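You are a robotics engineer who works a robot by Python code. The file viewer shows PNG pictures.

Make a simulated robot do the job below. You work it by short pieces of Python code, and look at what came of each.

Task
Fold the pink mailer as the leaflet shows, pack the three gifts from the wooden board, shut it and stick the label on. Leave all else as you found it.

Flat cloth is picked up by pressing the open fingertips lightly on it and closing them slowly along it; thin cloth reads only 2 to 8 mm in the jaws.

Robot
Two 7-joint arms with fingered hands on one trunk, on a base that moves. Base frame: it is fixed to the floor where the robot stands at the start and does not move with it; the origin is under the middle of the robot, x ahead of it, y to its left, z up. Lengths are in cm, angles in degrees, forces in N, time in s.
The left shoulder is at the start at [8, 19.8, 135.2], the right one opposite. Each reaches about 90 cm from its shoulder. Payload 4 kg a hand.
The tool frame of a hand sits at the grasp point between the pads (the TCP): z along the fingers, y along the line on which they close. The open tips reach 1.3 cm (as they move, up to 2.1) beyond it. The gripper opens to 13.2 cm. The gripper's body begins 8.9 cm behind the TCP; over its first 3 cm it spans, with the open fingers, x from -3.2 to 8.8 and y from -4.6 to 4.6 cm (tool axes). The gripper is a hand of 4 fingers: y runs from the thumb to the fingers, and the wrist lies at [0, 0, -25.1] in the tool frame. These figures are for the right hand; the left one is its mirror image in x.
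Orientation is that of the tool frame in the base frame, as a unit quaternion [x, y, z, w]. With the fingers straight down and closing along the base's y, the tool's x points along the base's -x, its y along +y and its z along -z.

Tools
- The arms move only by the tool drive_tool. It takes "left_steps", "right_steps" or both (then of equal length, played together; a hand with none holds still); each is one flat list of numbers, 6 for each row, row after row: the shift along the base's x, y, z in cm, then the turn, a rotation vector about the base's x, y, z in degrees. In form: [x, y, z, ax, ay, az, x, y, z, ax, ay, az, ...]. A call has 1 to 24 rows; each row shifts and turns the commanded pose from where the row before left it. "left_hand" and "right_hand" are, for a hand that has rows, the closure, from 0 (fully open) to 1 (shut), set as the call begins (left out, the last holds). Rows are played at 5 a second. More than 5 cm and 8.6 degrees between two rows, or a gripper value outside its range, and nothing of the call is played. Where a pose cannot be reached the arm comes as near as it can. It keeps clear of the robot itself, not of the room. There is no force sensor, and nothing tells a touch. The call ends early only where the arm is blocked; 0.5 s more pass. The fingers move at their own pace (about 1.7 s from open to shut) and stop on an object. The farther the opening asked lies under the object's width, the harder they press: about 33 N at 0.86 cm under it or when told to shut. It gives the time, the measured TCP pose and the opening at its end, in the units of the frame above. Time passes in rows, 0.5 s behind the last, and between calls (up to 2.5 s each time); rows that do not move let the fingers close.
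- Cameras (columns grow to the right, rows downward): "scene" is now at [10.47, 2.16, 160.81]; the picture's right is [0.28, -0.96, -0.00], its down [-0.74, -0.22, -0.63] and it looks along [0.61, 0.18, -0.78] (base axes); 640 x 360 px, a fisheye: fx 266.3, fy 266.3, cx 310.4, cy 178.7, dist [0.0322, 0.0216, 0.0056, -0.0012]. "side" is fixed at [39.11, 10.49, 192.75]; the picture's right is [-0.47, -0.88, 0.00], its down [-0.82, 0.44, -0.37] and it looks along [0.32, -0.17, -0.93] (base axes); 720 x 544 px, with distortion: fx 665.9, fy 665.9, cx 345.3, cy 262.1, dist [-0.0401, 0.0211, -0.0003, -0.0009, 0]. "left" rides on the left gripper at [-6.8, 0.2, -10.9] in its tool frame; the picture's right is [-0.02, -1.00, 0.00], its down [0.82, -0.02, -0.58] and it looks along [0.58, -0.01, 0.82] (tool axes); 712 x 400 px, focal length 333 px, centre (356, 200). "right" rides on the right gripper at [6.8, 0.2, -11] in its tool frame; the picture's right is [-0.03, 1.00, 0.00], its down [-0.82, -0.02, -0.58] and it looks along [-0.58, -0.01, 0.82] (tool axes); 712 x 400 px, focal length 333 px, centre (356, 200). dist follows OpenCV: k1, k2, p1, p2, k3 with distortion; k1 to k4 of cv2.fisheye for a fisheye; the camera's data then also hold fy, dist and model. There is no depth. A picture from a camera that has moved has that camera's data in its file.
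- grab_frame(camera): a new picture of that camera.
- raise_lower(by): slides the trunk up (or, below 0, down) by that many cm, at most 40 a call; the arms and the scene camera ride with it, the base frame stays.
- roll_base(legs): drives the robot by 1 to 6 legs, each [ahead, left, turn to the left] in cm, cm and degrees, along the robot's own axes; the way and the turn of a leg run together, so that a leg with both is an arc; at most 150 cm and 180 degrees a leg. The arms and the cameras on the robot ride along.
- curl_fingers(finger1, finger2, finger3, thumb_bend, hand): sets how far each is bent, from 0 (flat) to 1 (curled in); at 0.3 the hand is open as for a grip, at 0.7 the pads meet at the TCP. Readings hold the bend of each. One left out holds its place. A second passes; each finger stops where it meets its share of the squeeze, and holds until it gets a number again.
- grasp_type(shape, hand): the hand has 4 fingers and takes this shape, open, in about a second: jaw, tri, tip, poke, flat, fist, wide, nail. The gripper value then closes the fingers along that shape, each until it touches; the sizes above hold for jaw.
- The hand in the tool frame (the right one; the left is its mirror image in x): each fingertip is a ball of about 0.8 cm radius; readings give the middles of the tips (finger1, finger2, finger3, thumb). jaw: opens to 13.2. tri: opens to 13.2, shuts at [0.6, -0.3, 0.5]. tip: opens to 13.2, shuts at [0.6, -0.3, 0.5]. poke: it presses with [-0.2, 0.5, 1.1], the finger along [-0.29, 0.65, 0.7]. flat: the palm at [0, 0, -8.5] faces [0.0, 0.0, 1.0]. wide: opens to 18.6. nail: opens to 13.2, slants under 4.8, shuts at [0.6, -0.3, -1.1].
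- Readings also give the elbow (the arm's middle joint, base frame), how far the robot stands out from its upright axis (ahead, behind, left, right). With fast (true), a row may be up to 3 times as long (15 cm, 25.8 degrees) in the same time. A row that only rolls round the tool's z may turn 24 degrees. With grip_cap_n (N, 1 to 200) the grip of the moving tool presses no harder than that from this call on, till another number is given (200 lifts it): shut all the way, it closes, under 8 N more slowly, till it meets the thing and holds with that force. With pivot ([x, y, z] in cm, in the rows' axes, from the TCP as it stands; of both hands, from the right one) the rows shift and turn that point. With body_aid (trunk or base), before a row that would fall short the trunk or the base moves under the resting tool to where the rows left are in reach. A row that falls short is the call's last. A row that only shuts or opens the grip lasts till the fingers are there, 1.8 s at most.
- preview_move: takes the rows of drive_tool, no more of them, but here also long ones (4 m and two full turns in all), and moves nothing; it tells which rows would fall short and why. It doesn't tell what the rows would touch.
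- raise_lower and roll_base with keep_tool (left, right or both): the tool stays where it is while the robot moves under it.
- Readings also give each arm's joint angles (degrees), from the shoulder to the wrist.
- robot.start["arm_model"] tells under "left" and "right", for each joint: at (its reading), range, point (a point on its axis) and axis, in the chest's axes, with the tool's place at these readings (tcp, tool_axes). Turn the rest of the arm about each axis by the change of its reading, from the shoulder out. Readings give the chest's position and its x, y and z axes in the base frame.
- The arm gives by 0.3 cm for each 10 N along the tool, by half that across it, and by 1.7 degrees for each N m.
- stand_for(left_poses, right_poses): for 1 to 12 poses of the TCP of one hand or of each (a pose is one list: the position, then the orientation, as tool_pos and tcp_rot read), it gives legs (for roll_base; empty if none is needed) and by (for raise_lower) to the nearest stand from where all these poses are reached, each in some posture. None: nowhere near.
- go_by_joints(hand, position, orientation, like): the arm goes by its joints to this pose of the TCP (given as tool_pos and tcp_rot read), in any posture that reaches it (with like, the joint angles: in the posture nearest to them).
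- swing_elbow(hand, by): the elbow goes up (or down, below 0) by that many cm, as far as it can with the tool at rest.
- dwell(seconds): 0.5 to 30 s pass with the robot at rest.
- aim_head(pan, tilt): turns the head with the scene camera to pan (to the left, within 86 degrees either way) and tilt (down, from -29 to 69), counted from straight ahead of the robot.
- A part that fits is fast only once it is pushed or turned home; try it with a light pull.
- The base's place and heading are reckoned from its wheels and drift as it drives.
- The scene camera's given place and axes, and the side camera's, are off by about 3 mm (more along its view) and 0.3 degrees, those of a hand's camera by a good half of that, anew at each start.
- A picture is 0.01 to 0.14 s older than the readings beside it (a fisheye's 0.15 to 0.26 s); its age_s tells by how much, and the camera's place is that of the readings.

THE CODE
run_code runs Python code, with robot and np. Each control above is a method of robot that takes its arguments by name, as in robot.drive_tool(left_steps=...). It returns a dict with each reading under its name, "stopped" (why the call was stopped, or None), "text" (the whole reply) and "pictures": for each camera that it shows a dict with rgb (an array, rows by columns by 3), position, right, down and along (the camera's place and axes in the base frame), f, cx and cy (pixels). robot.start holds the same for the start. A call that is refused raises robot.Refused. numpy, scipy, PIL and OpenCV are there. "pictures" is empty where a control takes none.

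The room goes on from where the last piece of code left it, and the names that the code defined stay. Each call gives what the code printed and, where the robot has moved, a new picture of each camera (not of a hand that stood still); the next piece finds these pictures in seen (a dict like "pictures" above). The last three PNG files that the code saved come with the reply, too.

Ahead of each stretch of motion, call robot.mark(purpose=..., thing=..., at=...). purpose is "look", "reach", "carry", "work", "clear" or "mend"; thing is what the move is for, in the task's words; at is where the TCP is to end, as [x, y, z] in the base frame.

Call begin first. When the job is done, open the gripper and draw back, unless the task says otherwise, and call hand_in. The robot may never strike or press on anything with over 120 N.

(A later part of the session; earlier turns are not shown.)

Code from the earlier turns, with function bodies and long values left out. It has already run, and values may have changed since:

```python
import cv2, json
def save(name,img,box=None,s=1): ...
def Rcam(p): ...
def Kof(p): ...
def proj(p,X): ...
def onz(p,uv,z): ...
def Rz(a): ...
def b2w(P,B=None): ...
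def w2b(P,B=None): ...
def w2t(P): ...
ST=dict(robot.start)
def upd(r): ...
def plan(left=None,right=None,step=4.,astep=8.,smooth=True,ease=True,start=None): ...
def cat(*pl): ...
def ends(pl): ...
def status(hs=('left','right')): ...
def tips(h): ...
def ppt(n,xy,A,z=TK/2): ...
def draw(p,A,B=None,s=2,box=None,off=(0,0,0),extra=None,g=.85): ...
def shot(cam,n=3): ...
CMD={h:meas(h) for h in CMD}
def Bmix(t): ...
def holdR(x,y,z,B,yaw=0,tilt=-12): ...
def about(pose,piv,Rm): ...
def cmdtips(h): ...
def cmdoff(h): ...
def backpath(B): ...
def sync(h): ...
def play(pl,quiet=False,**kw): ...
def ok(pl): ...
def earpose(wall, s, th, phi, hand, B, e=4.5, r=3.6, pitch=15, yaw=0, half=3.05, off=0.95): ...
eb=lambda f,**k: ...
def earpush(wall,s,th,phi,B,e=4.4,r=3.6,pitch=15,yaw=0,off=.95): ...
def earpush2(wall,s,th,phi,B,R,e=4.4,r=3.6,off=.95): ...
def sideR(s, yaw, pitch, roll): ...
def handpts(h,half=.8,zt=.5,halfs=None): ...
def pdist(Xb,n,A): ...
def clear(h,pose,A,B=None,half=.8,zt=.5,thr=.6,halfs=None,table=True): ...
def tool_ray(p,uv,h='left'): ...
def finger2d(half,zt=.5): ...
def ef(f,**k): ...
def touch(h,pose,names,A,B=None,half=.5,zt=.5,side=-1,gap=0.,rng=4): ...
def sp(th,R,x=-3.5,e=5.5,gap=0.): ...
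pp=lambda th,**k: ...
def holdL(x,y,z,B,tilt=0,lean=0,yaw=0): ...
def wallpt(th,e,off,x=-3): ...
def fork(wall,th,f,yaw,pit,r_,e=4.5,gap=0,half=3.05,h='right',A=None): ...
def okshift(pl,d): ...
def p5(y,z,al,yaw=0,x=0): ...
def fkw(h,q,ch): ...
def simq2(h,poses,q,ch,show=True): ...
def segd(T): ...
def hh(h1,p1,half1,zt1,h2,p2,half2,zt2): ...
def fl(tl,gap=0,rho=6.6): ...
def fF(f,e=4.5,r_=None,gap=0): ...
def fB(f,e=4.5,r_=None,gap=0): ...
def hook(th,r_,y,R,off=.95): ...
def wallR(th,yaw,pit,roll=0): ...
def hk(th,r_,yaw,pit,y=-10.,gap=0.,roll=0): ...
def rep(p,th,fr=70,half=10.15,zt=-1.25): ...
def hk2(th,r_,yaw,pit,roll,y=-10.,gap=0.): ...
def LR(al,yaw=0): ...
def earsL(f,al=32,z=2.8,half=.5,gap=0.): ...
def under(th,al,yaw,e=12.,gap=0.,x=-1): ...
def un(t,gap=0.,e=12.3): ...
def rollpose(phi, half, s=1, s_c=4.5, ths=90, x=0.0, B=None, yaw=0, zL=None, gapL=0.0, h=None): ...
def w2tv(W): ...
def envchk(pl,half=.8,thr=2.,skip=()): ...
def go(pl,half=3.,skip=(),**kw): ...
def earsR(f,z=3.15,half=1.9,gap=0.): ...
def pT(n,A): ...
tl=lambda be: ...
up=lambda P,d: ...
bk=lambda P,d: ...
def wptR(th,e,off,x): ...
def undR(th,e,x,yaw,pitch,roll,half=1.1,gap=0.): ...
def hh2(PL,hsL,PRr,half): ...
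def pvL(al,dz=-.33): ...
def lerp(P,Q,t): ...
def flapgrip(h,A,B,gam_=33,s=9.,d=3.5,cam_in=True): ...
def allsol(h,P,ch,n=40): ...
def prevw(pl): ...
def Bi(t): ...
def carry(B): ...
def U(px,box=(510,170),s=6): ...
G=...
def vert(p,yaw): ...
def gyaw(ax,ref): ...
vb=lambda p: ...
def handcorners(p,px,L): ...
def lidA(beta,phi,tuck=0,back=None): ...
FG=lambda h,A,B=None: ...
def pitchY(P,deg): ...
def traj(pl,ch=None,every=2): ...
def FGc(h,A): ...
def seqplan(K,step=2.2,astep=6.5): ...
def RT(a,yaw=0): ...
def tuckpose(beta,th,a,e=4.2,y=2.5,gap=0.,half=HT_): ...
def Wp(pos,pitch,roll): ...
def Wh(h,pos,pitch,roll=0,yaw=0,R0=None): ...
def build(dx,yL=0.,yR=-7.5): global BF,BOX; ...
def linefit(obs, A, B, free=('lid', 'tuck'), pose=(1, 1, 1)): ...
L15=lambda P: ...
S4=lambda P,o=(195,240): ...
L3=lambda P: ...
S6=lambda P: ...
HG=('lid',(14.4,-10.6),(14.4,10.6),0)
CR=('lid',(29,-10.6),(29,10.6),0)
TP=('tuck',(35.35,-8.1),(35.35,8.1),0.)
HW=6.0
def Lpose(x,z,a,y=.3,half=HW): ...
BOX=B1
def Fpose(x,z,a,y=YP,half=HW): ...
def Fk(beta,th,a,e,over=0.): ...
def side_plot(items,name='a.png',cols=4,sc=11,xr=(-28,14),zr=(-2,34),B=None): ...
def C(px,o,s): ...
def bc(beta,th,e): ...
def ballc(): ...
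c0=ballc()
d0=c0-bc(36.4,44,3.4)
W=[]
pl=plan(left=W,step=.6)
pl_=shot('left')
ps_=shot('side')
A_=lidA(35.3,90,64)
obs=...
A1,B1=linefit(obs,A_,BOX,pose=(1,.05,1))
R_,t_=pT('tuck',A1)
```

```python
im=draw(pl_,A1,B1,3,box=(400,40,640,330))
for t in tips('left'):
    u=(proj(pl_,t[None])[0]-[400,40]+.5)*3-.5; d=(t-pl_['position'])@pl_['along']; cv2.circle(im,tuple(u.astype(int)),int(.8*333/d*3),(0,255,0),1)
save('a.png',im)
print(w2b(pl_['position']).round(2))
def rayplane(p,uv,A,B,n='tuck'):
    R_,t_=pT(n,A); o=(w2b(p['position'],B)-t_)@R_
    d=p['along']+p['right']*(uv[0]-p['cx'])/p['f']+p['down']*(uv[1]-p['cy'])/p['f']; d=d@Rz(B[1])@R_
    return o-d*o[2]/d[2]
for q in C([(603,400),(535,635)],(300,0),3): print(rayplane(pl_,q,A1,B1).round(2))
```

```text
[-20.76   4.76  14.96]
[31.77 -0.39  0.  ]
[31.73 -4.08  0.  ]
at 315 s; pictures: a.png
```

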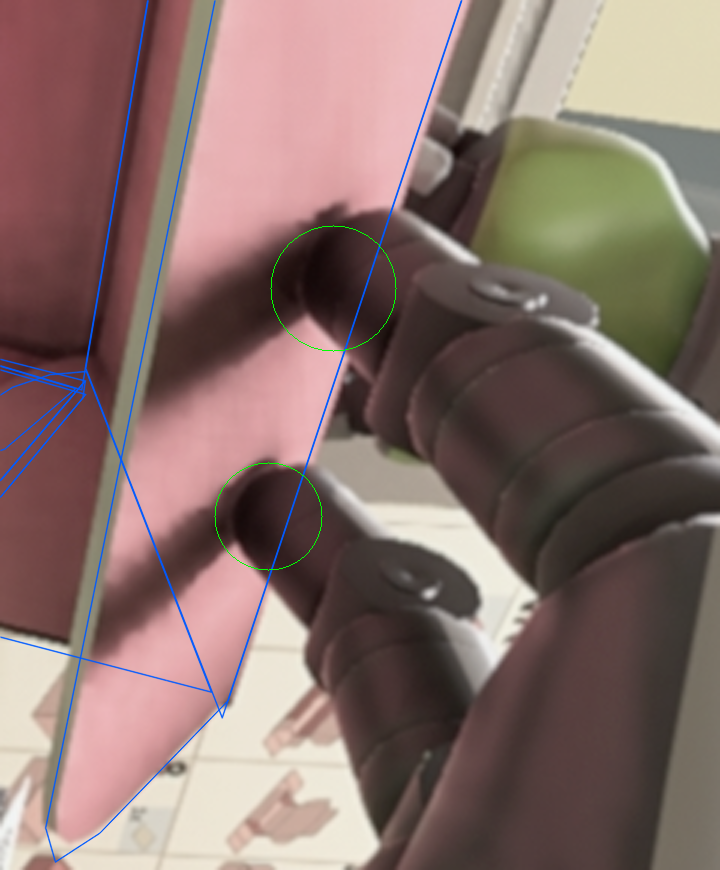

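```python
print(ST['left_bend'], ST['left_shape'])
d0=ballc()-bc(30.9,45.9,2.45); d0[1]=0; print(d0)
K2=[(33,36,5.8,61),(31.5,46,5.7,66),(30.5,56,5.55,70),(30,66,5.35,70),(29.5,78,5.0,60),(29,90,4.6,49),(28,99,4.25,40),(24,100,4.1,35)]
W2=[]
for b,t,e,a in K2:
    c=bc(b,t,e)+d0; W2.append(Fpose(c[0],c[2],a)); print(c.round(2))
pa=plan(left=W2[:1],step=1.2); pb=plan(left=W2[1:4],step=.8,astep=4,start=ends(pa)); pc=plan(left=W2[4:],step=.8,astep=5,start=ends(pb))
pl=cat(pa,pb,pc); print(len(pl['left']),prevw(pl)); print(ok(pl))
hl={'f1':(2.,1.),'f2':(2.,1.)}
for w,k in zip(W2,K2): print(k,clear('left',w,lidA(k[0],90,k[1]),half=HW,halfs=hl,thr=1.5), w2t(w[0]+w[1]@[0,0,-25.1]).round(1))
print(ST['stands out'])
```

```text
[0.38, 0.38, 0.38, 0.38] jaw
[ 0.07498422  0.         -0.63512432]
[-10.61   0.    14.89]
[-10.72   0.    13.42]
[-10.5    0.    12.18]
[-10.03   0.    11.23]
[-9.22  0.   10.38]
[-8.31  0.    9.84]
[-7.65  0.    9.47]
[-7.73  0.    8.52]
20 every row is in reach
left fingertips at the last pose, as now bent (base frame): [[50.2, 5.2, 87.4], [49.9, 1.6, 87.5], [59.7, 0.6, 94.4], [60.1, 4.2, 94.4]]
True
(33, 36, 5.8, 61) {'tuck': ('thT', -0.7)} [-12.8  -7.5 107.9]
(31.5, 46, 5.7, 66) {'tuck': ('thT', -0.7)} [-13.4  -7.6 104.2]
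(30.5, 56, 5.55, 70) {'tuck': ('thT', -0.6)} [-13.5  -7.6 101.1]
(30, 66, 5.35, 70) {'tuck': ('thT', -0.6)} [-13.   -7.5 100.2]
(29.5, 78, 5.0, 60) {'tuck': ('thT', -0.5)} [-11.3  -7.4 103.8]
(29, 90, 4.6, 49) {'tuck': ('f3T', -0.4)} [ -8.5  -7.1 108. ]
(28, 99, 4.25, 40) {'tuck': ('thT', -0.3)} [ -5.6  -6.9 111.1]
(24, 100, 4.1, 35) {'front': ('f3T', 0.6), 'tuck': ('thT', -0.2)} [ -4.2  -6.8 111.9]
[70.8, 27.5, 38.5, 28.3]
at 315 s; pictures: scene, side
```

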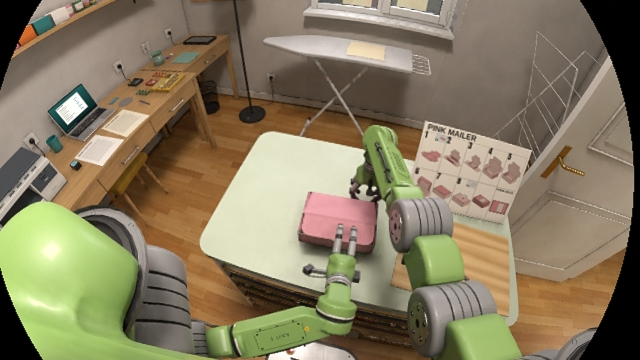

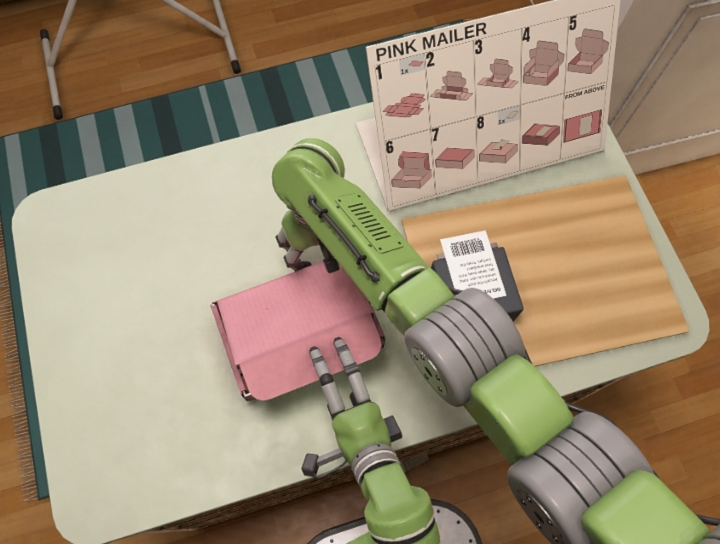

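```python
robot.mark(purpose='mend',thing='tuck flap of the pink mailer',at=W2[0][0].round(1).tolist())
r=robot.curl_fingers(finger1=.64,finger2=.64,hand='left'); upd(r); print(r['left_bend'],r['left_fingertips'])
r=go(pa,half=HW)
pl_=shot('left'); ps_=shot('side'); A_=lidA(33,90,36)
save('a.png',draw(pl_,A_,BOX,3,box=(300,0,600,330))); save('b.png',draw(ps_,A_,BOX,5,box=(195,250,400,420)))
```

```text
[0.63, 0.63, 0.38, 0.41] [[-1.82, 1.95, 0.52], [1.82, 1.94, 0.53], [1.8, -6.04, 0.44], [-1.76, -5.96, 0.49]]
left box [-13.97  -2.1    9.92] err [-0.01  0.2   0.03] [ 0.2 -0.   0.2] w 6.29 q [-64, -48, 51, 89, -34, -86, -78] elb [23.0, 35.0, 110.0]
at 317 s; pictures: scene, left, side, a.png, b.png
```

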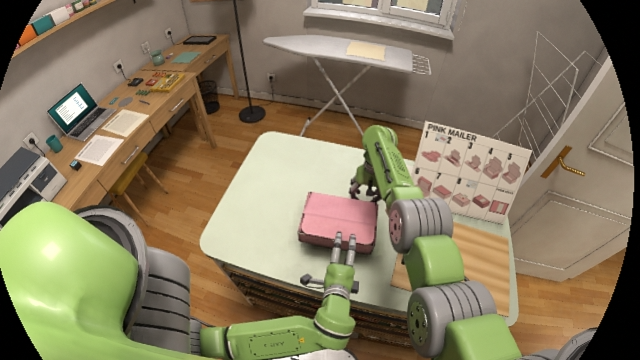

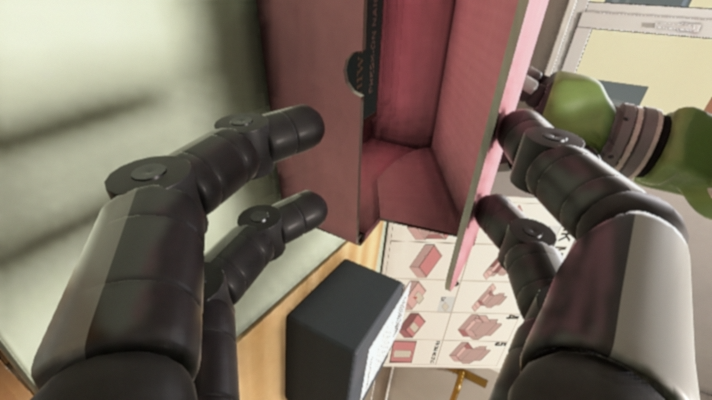

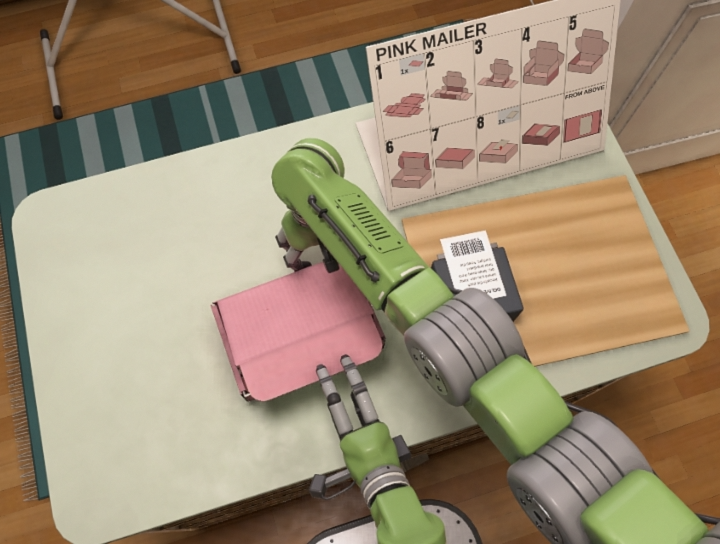

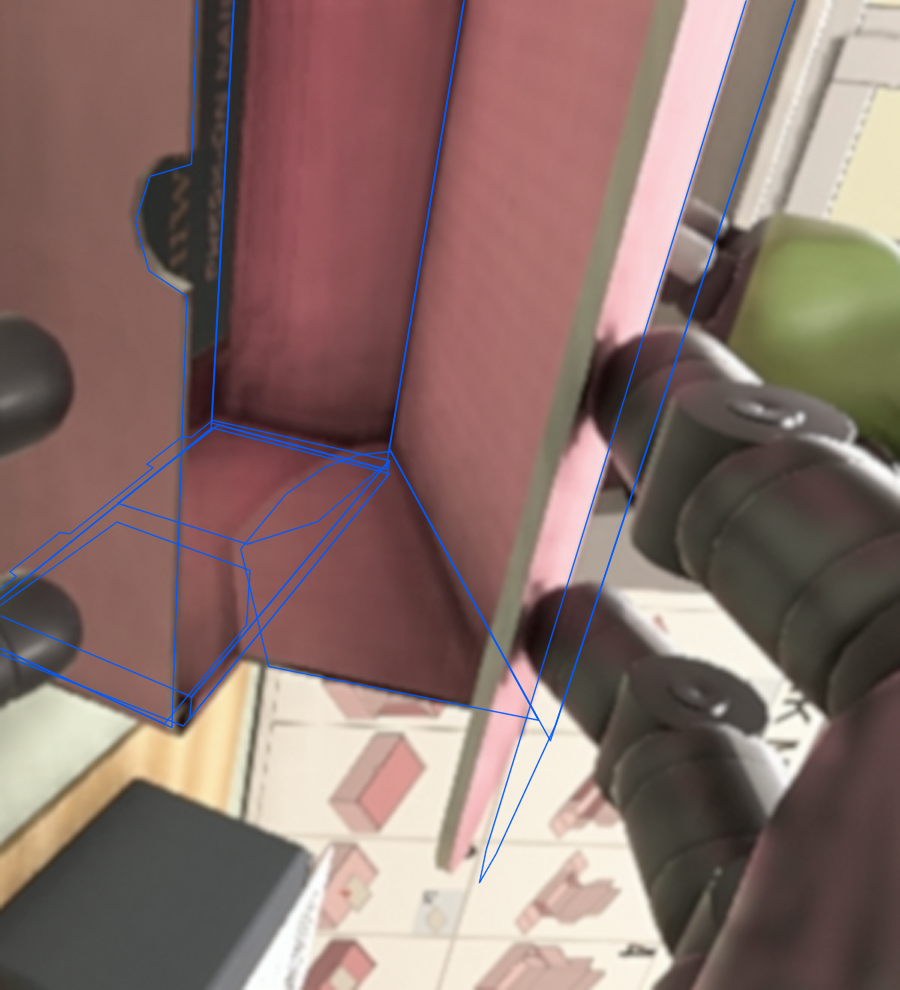

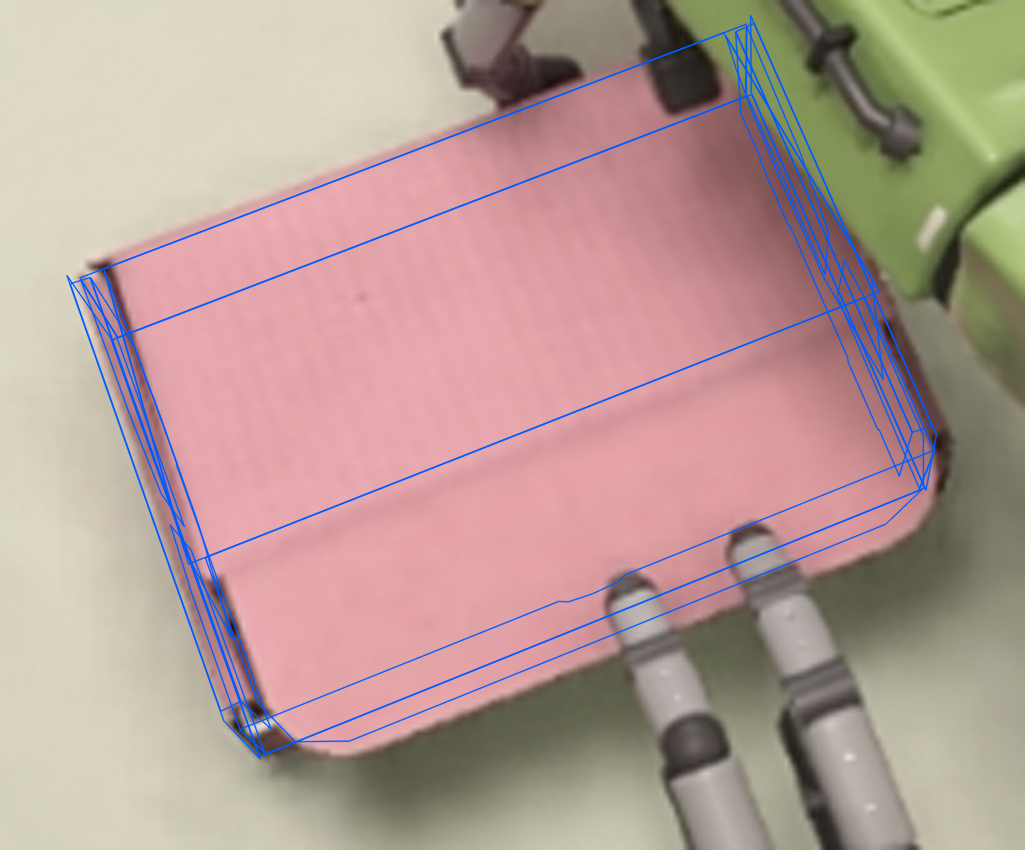

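```python
obs=[(pl_,*TP,C([(686,0),(603,300),(520,620),(450,860)],(300,0),3)),(pl_,*CR,C([(747,0),(700,160),(590,510),(515,730)],(300,0),3)),
(ps_,*TP,C([(390,746),(600,660),(840,566)],(195,250),5)),(ps_,*HG,C([(130,253),(480,118)],(195,250),5)),(ps_,*CR,C([(217,576),(889,322)],(195,250),5))]
A1,B1=linefit(obs,A_,BOX,pose=(1,.05,1))
print(ppt('tuck',[[29,0],[35.35,0]],A1,0).round(2))
R_,t_=pT('tuck',A1); print(((w2b(tips('left'),B1)-t_)@R_).round(2), ballc())
```

```text
res [-0.03 -0.02  0.05  0.01  0.04  0.07  0.03 -0.09 -0.03  0.03  0.03  0.03
  0.14 -0.08 -0.12] d [-0.08  0.   -0.72] beta 29.8 {'lid': np.float64(59.2), 'tuck': np.float64(31.5)}
[[ -5.27   0.    14.33]
 [-11.62   0.    14.14]]
[[38.29 -0.46  6.09]
 [38.22 -4.1   6.1 ]
 [34.14 -4.09 -0.6 ]
 [34.25 -0.45 -0.67]] [-10.60883229  -2.3         14.89077577]
at 317 s; pictures: none, as the robot has not moved
```

```python
d0=ballc()-bc(29.8,31.5,5.2); d0[1]=0; print(d0)
K2=[(29.8,42,5.1,65),(29.7,52,5.0,69),(29.6,61,4.85,70),(29.5,70,4.7,68)]
W2=[]
for b,t,e,a in K2:
    c=bc(b,t,e)+d0; W2.append(Fpose(c[0],c[2],a)); print(c.round(2), clear('left',W2[-1],lidA(b,90,t),half=HW,halfs={'f1':(1.95,.5),'f2':(1.95,.5)},thr=1.5))
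pl=plan(left=W2,step=.7,astep=4)
robot.mark(purpose='work',thing='tuck flap of the pink mailer',at=pl['left'][-1][0].round(1).tolist())
r=go(pl,half=HW)
pl_=shot('left'); ps_=shot('side'); A_=lidA(29.5,90,66)
save('a.png',draw(pl_,A_,BOX,3,box=(300,0,600,330))); save('b.png',draw(ps_,A_,BOX,5,box=(195,250,400,420)))
```

```text
[-0.11497322  0.         -0.08933561]
[-10.56   0.    13.95] {'tuck': ('thT', -0.1)}
[-10.36   0.    13.06] {'tuck': ('f3T', -0.1)}
[-10.02   0.    12.34] {'tuck': ('thT', -0.0)}
[-9.58  0.   11.71] {'tuck': ('thT', -0.0)}
left box [-12.44  -2.32   6.47] err [-0.15 -0.02  0.13] [ 0.1 -0.6 -0.1] w 6.34 q [-63, -43, 45, 80, -48, -79, -68] elb [23.0, 34.0, 109.0]
at 319 s; pictures: scene, left, side, a.png, b.png
```

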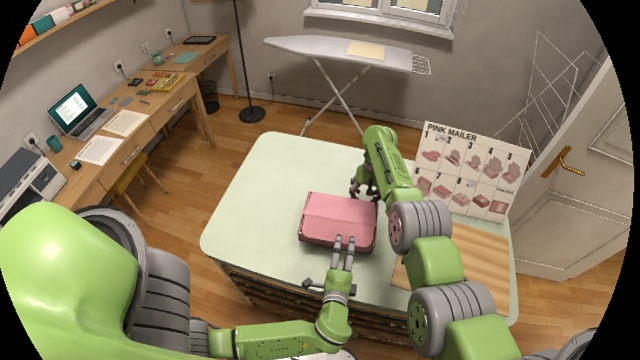

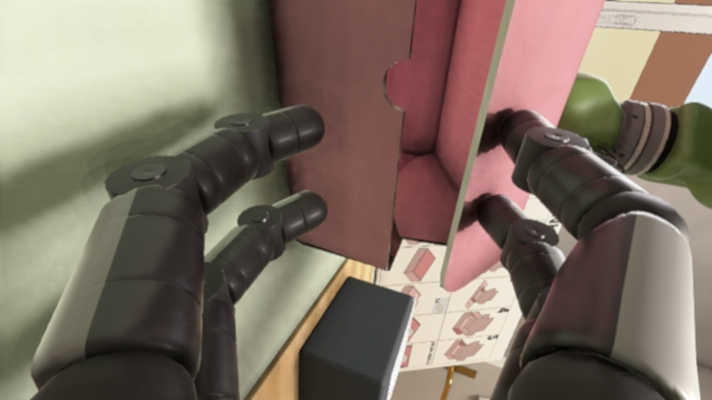

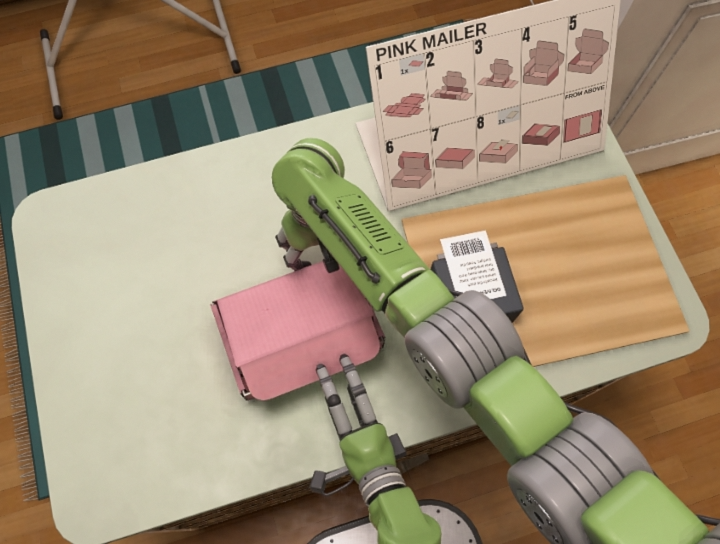

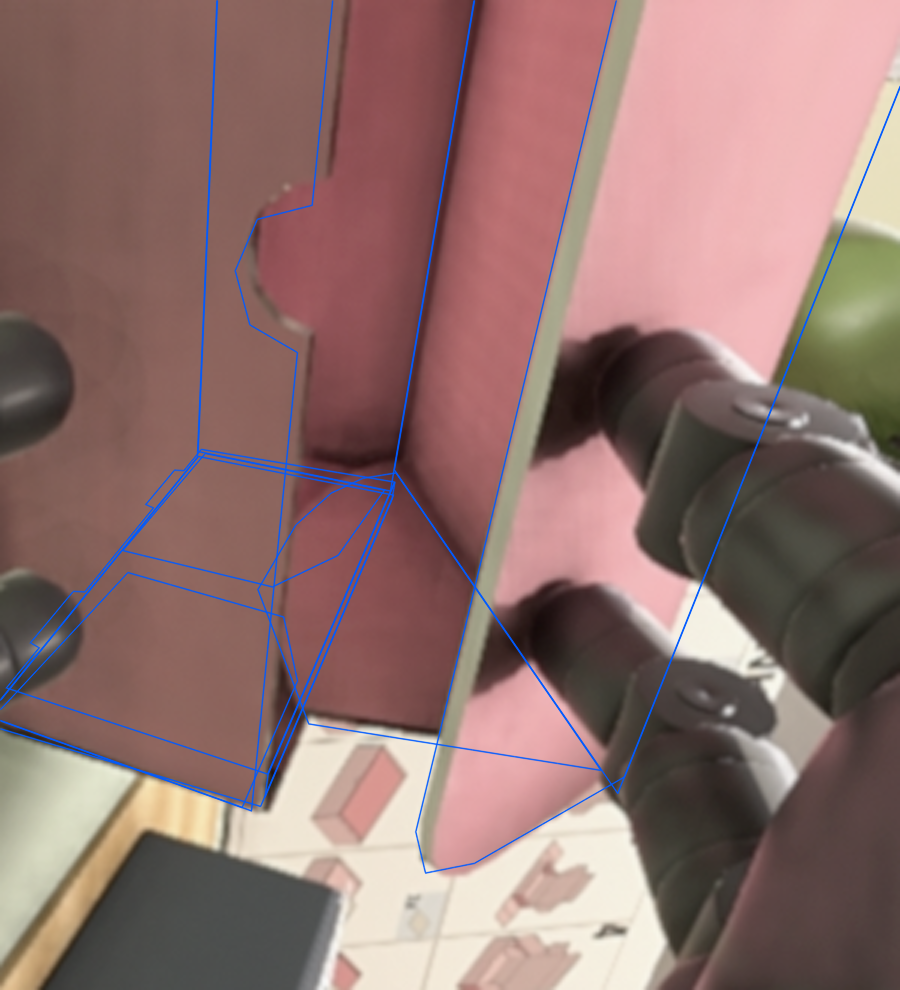

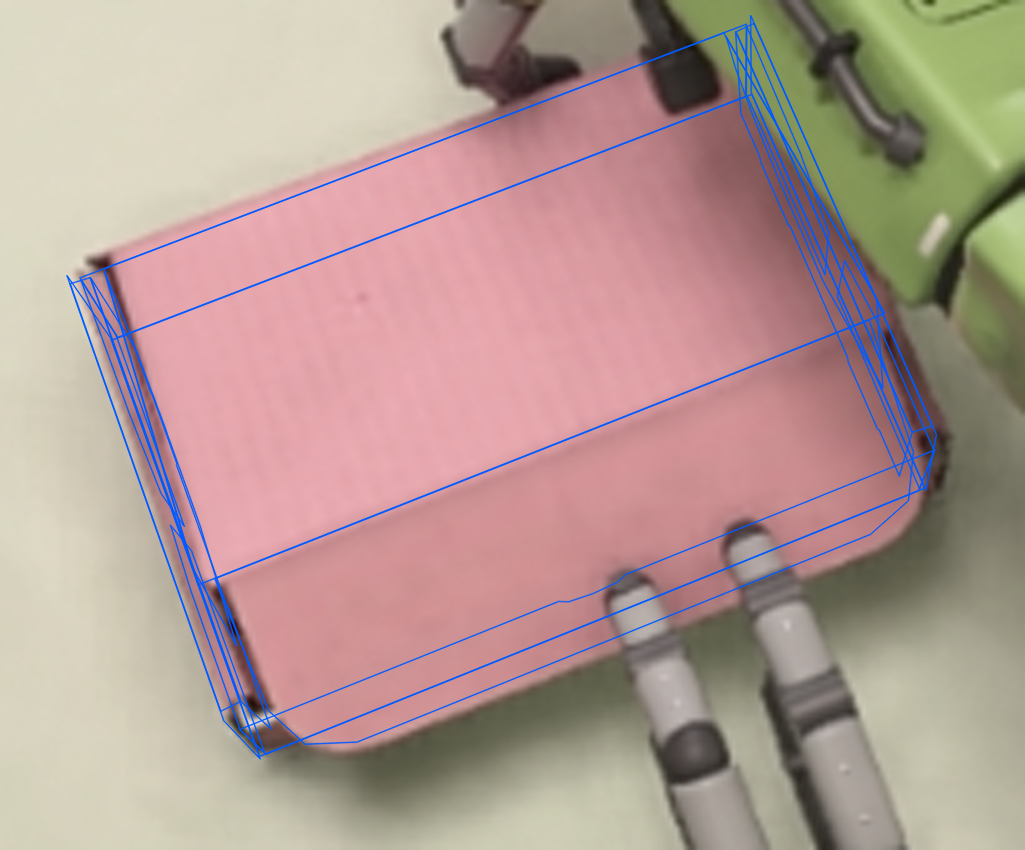

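```python
obs=[(pl_,*TP,C([(645,0),(568,300),(490,620),(436,850)],(300,0),3)),(pl_,*CR,C([(898,50),(835,220),(780,360),(686,590)],(300,0),3)),
(ps_,*TP,C([(390,743),(600,660),(840,562)],(195,250),5)),(ps_,*HG,C([(130,249),(480,114)],(195,250),5)),(ps_,*CR,C([(219,584),(889,326)],(195,250),5))]
A1,B1=linefit(obs,A_,BOX,pose=(1,.05,1))
print(w2b(b2w(ppt('tuck',[[29,0],[35.35,8],[35.35,-8]],A1,0),B1)).round(2))
R_,t_=pT('tuck',A1); print(((w2b(tips('left'),B1)-t_)@R_).round(2), ballc()); status()
# front wall top edge, from the side camera (corners) and left camera
for q in C([(236,722),(948,440)],(195,250),5): print(w2b(onz(ps_,q,85.85+6.95)).round(2))
def ray(p,uv):
    d=p['along']+p['right']*(uv[0]-p['cx'])/p['f']+p['down']*(uv[1]-p['cy'])/p['f']; return w2b(p['position']),d@Rz(BOX[1])
for q in C([(348,0),(332,175),(314,340),(268,805)],(300,0),3):
    o,d=ray(pl_,q); print([(o+d*(x-o[0])/d[0]).round(2) for x in(-8.3,-7.8)])
```

```text
res [-0.03 -0.03  0.02  0.08  0.01  0.05  0.04 -0.02 -0.01 -0.01  0.04  0.07
  0.16 -0.09 -0.1 ] d [ 0.02  0.   -0.51] beta 28.3 {'lid': np.float64(60.7), 'tuck': np.float64(59.5)}
[[ -5.49   0.05  13.97]
 [-10.85   8.1   10.68]
 [-10.99  -7.9   10.68]]
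[[40.06 -0.61  4.41]
 [40.02 -4.25  4.43]
 [33.7  -4.21 -0.33]
 [33.84 -0.62 -0.46]] [-9.58065022 -2.3        11.71096005]
left box [-12.44  -2.32   6.47] err [-0.15 -0.02  0.13] [ 0.1 -0.6 -0.1] w 6.34 q [-63, -43, 45, 80, -48, -79, -68] elb [23.0, 34.0, 109.0]
right box [10.29 -7.22  5.99] err [-0.08  0.    0.09] [-0.   0.1 -0.3] w 3.31 q [-18, 48, 20, 16, 31, -101, -46] elb [47.0, -8.0, 124.0]
[[-7.77 11.43  6.95]]
[[ -7.88 -11.92   6.95]]
[array([-8.3 ,  3.66,  7.25]), array([-7.8 ,  3.62,  7.14])]
[array([-8.3 ,  1.59,  7.29]), array([-7.8 ,  1.48,  7.18])]
[array([-8.3 , -0.76,  7.29]), array([-7.8 , -0.94,  7.18])]
[array([ -8.3 , -10.78,   7.4 ]), array([ -7.8 , -11.31,   7.29])]
at 319 s; pictures: none, as the robot has not moved
```

```python
dd=ballc()-bc(28.3,59.5,4.75); dd[1]=0; print(dd)
def nrm(b,t): a=np.radians(t-b); return np.array([np.sin(a),0,-np.cos(a)])
def tng(b,t): a=np.radians(t-b); return np.array([np.cos(a),0,np.sin(a)])
on,ot=dd@nrm(28.3,59.5),dd@tng(28.3,59.5); print(on,ot)
K2=[(28.4,71,4.52,63),(28.5,82,4.27,55),(28.6,93,4.0,47),(28.5,103,3.77,40)]
W2=[]
for b,t,e,a in K2:
    c=bc(b,t,e)+on*nrm(b,t)+ot*tng(b,t); W2.append(Fpose(c[0],c[2],a)); print(c.round(2), clear('left',W2[-1],lidA(b,90,t),half=HW,halfs={'f1':(1.95,.5),'f2':(1.95,.5)},thr=1.5))
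pl=plan(left=W2,step=.9,astep=4)
robot.mark(purpose='work',thing='tuck flap of the pink mailer',at=pl['left'][-1][0].round(1).tolist())
r=go(pl,half=HW)
pl_=shot('left'); ps_=shot('side'); A_=lidA(28.5,90,103)
save('a.png',draw(pl_,A_,BOX,3,box=(300,0,660,330))); save('b.png',draw(ps_,A_,BOX,5,box=(195,250,400,420)))
```

```text
[ 0.40359624  0.         -0.49887948]
0.6357974325309617 0.08678875390524017
[-8.89  0.   11.12] {'tuck': ('f3T', -0.7)}
[-8.13  0.   10.74] {'tuck': ('thT', -0.7)}
[-7.35  0.   10.55] {'tuck': ('f3T', -0.7)}
[-6.67  0.   10.47] {'tuck': ('thT', -0.7)}
left box [-11.83  -2.23   7.06] err [-0.25  0.07  0.07] [ 0.2 -0.6 -0.1] w 6.2 q [-48, -46, 62, 83, -7, -87, -99] elb [23.0, 30.0, 111.0]
at 321 s; pictures: scene, left, side, a.png, b.png
```

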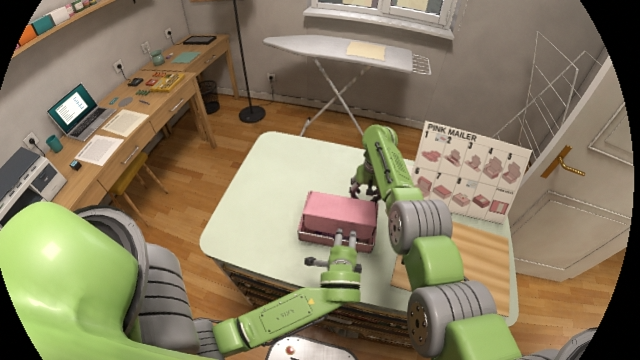

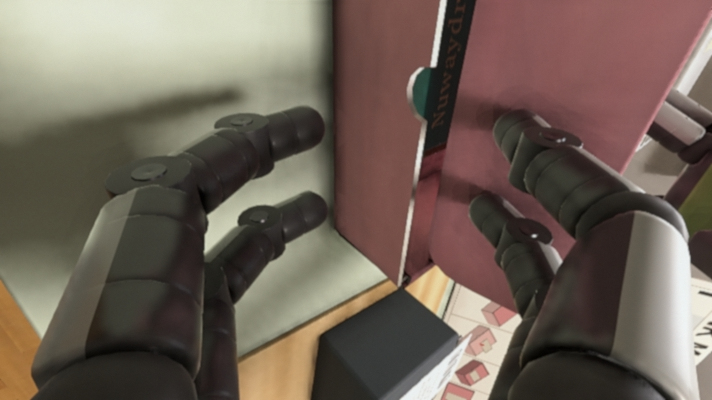

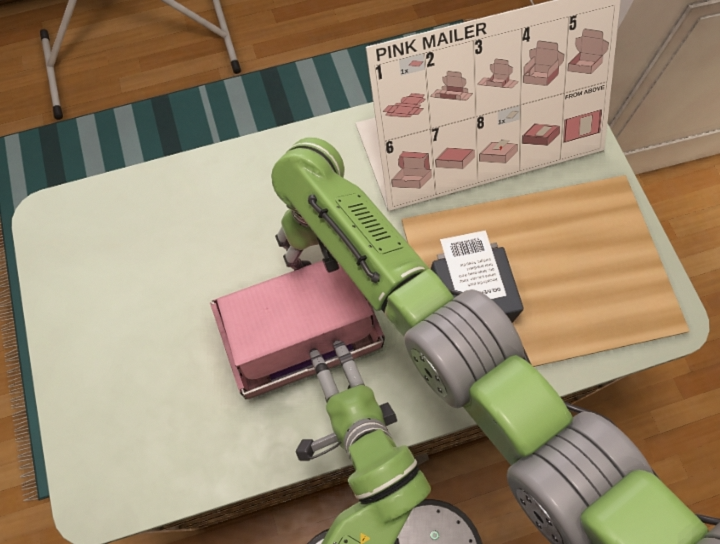

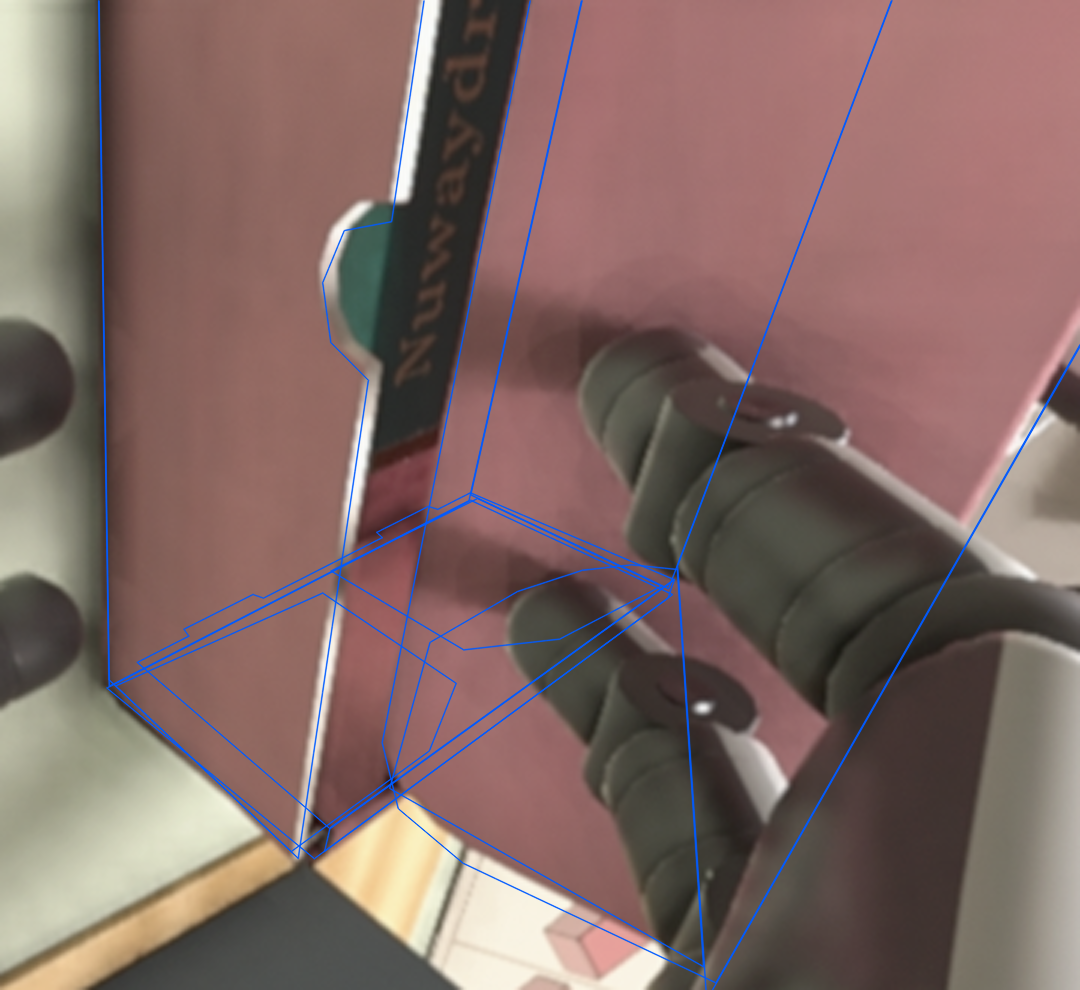

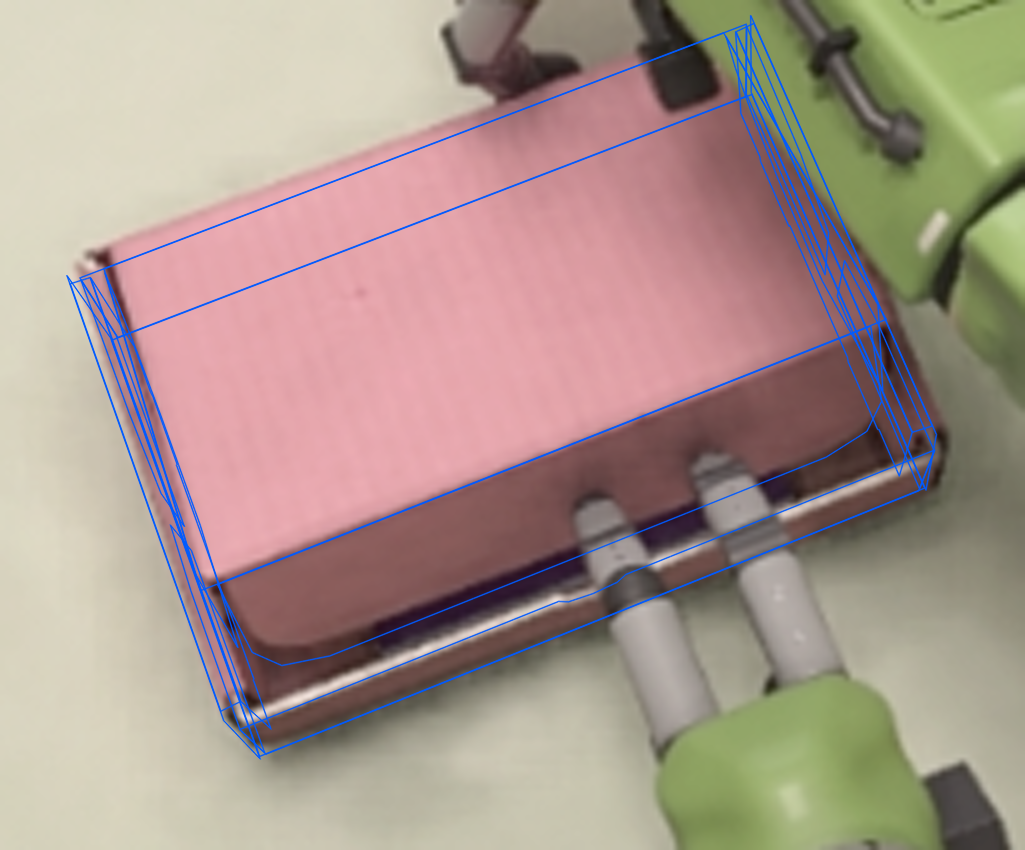

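```python
obs=[(pl_,*TP,C([(530,0),(478,250),(438,440),(400,690)],(300,0),3)),(pl_,*CR,C([(1078,335),(1030,415),(968,520)],(300,0),3)),
(ps_,*TP,C([(330,640),(560,548),(800,456)],(195,250),5)),(ps_,*HG,C([(130,243),(480,109)],(195,250),5)),(ps_,*CR,C([(222,583),(560,452),(880,325)],(195,250),5))]
A1,B1=linefit(obs,A_,BOX,pose=(1,.05,1))
print(w2b(b2w(ppt('tuck',[[29,0],[35.35,8],[35.35,-8]],A1,0),B1)).round(2))
R_,t_=pT('tuck',A1); print(((w2b(tips('left'),B1)-t_)@R_).round(2), ballc()); status()
for q in C([(243,716),(560,596),(900,466)],(195,250),5): print('wall',w2b(onz(ps_,q,85.85+7.05)).round(2))
for q in C([(441,0),(412,195),(378,400),(320,800)],(300,0),3):
    o,d=ray(pl_,q); print('wall inner',(o+d*(7.05-o[2])/d[2]).round(2))
for q in C([(392,210),(378,345),(372,455),(438,428)],(300,0),3):
    o,d=ray(pl_,q); print('teal',[(o+d*(z-o[2])/d[2]).round(2) for z in(4.5,5.2,6)])
for q in C([(378,625),(560,556),(790,470)],(195,250),5): print('purple',w2b(onz(ps_,q,85.85+3)).round(2))
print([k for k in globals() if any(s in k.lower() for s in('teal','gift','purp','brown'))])
```

```text
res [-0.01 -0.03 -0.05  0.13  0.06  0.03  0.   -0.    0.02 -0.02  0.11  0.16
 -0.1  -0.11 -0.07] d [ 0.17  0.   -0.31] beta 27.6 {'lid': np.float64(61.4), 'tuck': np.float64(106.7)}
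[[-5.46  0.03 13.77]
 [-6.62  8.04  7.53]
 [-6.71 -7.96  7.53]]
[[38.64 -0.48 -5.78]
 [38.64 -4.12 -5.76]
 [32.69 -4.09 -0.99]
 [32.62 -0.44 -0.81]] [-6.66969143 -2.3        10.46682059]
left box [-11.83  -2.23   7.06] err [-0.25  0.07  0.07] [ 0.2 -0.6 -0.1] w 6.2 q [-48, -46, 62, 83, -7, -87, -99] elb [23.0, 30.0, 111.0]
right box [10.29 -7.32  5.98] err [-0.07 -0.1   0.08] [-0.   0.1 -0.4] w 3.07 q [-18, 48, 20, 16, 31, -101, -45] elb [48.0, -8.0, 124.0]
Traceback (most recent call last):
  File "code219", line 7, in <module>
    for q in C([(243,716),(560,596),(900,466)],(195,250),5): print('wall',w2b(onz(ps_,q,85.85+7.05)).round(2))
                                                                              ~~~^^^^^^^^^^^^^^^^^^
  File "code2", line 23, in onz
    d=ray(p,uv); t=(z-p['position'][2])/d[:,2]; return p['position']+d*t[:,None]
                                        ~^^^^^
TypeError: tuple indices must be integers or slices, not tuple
at 321 s; pictures: none, as the robot has not moved
```

```python
import linecache
def ray(p,uv):
    uv=np.array(uv,float).reshape(-1,1,2)
    if p.get('model')=='fisheye': n=cv2.fisheye.undistortPoints(uv,Kof(p),np.array(p['dist'],float))
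    elif 'dist' in p: n=cv2.undistortPoints(uv,Kof(p),np.array(p['dist'],float))
    else: n=cv2.undistortPoints(uv,Kof(p),None)
    n=n.reshape(-1,2); d=np.c_[n,np.ones(len(n))]@Rcam(p)
    return d/np.linalg.norm(d,axis=1,keepdims=True)
def rayb(p,uv): return w2b(p['position']),ray(p,uv)[0]@Rz(BOX[1])
for q in C([(243,716),(560,596),(900,466)],(195,250),5): print('wall',w2b(onz(ps_,q,85.85+7.05)).round(2))
for q in C([(441,0),(412,195),(378,400),(320,800)],(300,0),3):
    o,d=rayb(pl_,q); print('wall inner',(o+d*(7.05-o[2])/d[2]).round(2))
for q in C([(392,210),(378,345),(372,455),(438,428)],(300,0),3):
    o,d=rayb(pl_,q); print('teal',[(o+d*(z-o[2])/d[2]).round(2) for z in(4.5,5.2,6)])
for q in C([(378,625),(560,556),(790,470)],(195,250),5): print('purple',w2b(onz(ps_,q,85.85+3)).round(2))
import re
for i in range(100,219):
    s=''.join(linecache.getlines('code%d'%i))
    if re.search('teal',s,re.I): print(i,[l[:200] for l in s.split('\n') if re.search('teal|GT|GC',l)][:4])
```

```text
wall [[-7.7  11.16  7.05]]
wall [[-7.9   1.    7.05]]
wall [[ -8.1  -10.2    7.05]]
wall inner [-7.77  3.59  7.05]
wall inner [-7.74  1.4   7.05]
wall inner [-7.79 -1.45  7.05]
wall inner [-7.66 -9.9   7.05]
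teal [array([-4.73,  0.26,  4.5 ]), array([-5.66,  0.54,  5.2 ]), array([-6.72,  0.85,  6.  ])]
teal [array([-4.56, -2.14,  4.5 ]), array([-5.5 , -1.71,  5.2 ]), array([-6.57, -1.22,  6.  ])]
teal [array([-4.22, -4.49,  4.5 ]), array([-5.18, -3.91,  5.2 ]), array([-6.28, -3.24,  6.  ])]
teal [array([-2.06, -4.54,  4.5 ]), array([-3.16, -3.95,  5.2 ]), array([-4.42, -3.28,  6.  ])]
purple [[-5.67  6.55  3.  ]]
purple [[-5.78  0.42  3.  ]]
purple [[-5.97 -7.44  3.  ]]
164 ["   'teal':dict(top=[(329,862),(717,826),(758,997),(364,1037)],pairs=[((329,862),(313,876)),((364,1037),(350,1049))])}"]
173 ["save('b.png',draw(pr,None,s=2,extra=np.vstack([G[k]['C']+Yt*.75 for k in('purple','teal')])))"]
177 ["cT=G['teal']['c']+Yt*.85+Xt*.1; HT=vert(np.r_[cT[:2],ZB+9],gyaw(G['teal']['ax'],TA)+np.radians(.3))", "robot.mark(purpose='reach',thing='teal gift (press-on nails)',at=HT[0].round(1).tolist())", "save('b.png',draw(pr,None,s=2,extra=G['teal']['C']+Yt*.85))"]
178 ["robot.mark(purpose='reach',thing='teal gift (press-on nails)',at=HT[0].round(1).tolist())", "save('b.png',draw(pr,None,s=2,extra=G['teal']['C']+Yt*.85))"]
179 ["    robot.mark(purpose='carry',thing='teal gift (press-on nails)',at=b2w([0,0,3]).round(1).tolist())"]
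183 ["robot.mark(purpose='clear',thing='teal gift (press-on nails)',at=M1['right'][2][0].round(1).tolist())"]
at 321 s; pictures: none, as the robot has not moved
```

```python
for k,v in G.items(): print(k,{a:(np.round(b,2).tolist() if not isinstance(b,(dict,list)) else '') for a,b in v.items() if a!='C'}, np.round(v['C'][:,2],2))
```

```text
brown {'top': '', 'pairs': '', 'h': 1.15, 'c': [58.8, -54.7, 87.25], 'ax': [-0.99, 0.17, 0.0]} [87.25 87.25 87.25 87.25]
purple {'top': '', 'pairs': '', 'h': 1.43, 'c': [54.31, -41.65, 87.53], 'ax': [-0.32, -0.95, 0.0]} [87.53 87.53 87.53 87.53]
teal {'top': '', 'pairs': '', 'h': 1.33, 'c': [45.14, -40.82, 87.43], 'ax': [-0.38, -0.93, 0.0]} [87.43 87.43 87.43 87.43]
at 321 s; pictures: none, as the robot has not moved
```

```python
dd=ballc()-bc(27.6,106.7,3.65); dd[1]=0; print(dd)
HL={'f1':(1.95,.5),'f2':(1.95,.5)}
W2=[]
for b,t,e,a in [(25,106,3.6,38),(22,105.5,3.55,36),(19.2,105,3.5,34)]:
    c=bc(b,t,e)+dd; W2.append(Fpose(c[0],c[2],a)); print(c.round(2), clear('left',W2[-1],lidA(b,90,t),half=HW,halfs=HL,thr=1.5))
pa=plan(left=W2,step=.8,astep=4)
W3=[Fpose(-8.3,8.75,34),Fpose(-9.0,10.2,33,y=-2),Fpose(-8.6,13,31,y=-1.2),Fpose(-6.6,14.3,29,y=-.4),Fpose(-4.7,13.7,28,y=0)]
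for w in W3: print(clear('left',w,lidA(21,90,95),half=HW,halfs=HL,thr=1.5))
pb=plan(left=W3,step=1.6,start=ends(pa)); pl=cat(pa,pb); print(len(pl['left']))
robot.mark(purpose='work',thing='tuck flap of the pink mailer',at=pl['left'][-1][0].round(1).tolist())
r=go(pa,half=HW)
pl_=shot('left'); ps_=shot('side'); A_=lidA(19.2,90,105)
save('a.png',draw(pl_,A_,BOX,3,box=(300,0,660,330))); save('b.png',draw(ps_,A_,BOX,5,box=(195,250,400,420)))
```

```text
[0.44291459 0.         0.13770973]
[-6.84  0.    9.87] {'lid': ('thm', 1.4), 'tuck': ('thT', -0.4)}
[-6.99  0.    9.16] {'front': ('f3T', 1.5), 'lid': ('f3m', 1.2), 'tuck': ('thT', -0.4)}
[-7.1   0.    8.49] {'front': ('f3T', 0.8), 'lid': ('thm', 1.0), 'tuck': ('f3T', -0.5)}
{'front': ('f3T', 0.9), 'tuck': ('thT', 0.1)}
{'tuck': ('f3T', 1.2)}
{}
{'lid': ('f3T', 1.2), 'tuck': ('f3T', 1.2)}
{'lid': ('f3T', 1.0), 'tuck': ('f3T', 1.2)}
12
left box [-12.49  -2.12   5.46] err [-0.13  0.18 -0.09] [ 0.1 -0.6  0.3] w 6.2 q [-46, -45, 63, 80, 0, -90, -101] elb [23.0, 29.0, 112.0]
at 322 s; pictures: scene, left, side, a.png, b.png
```

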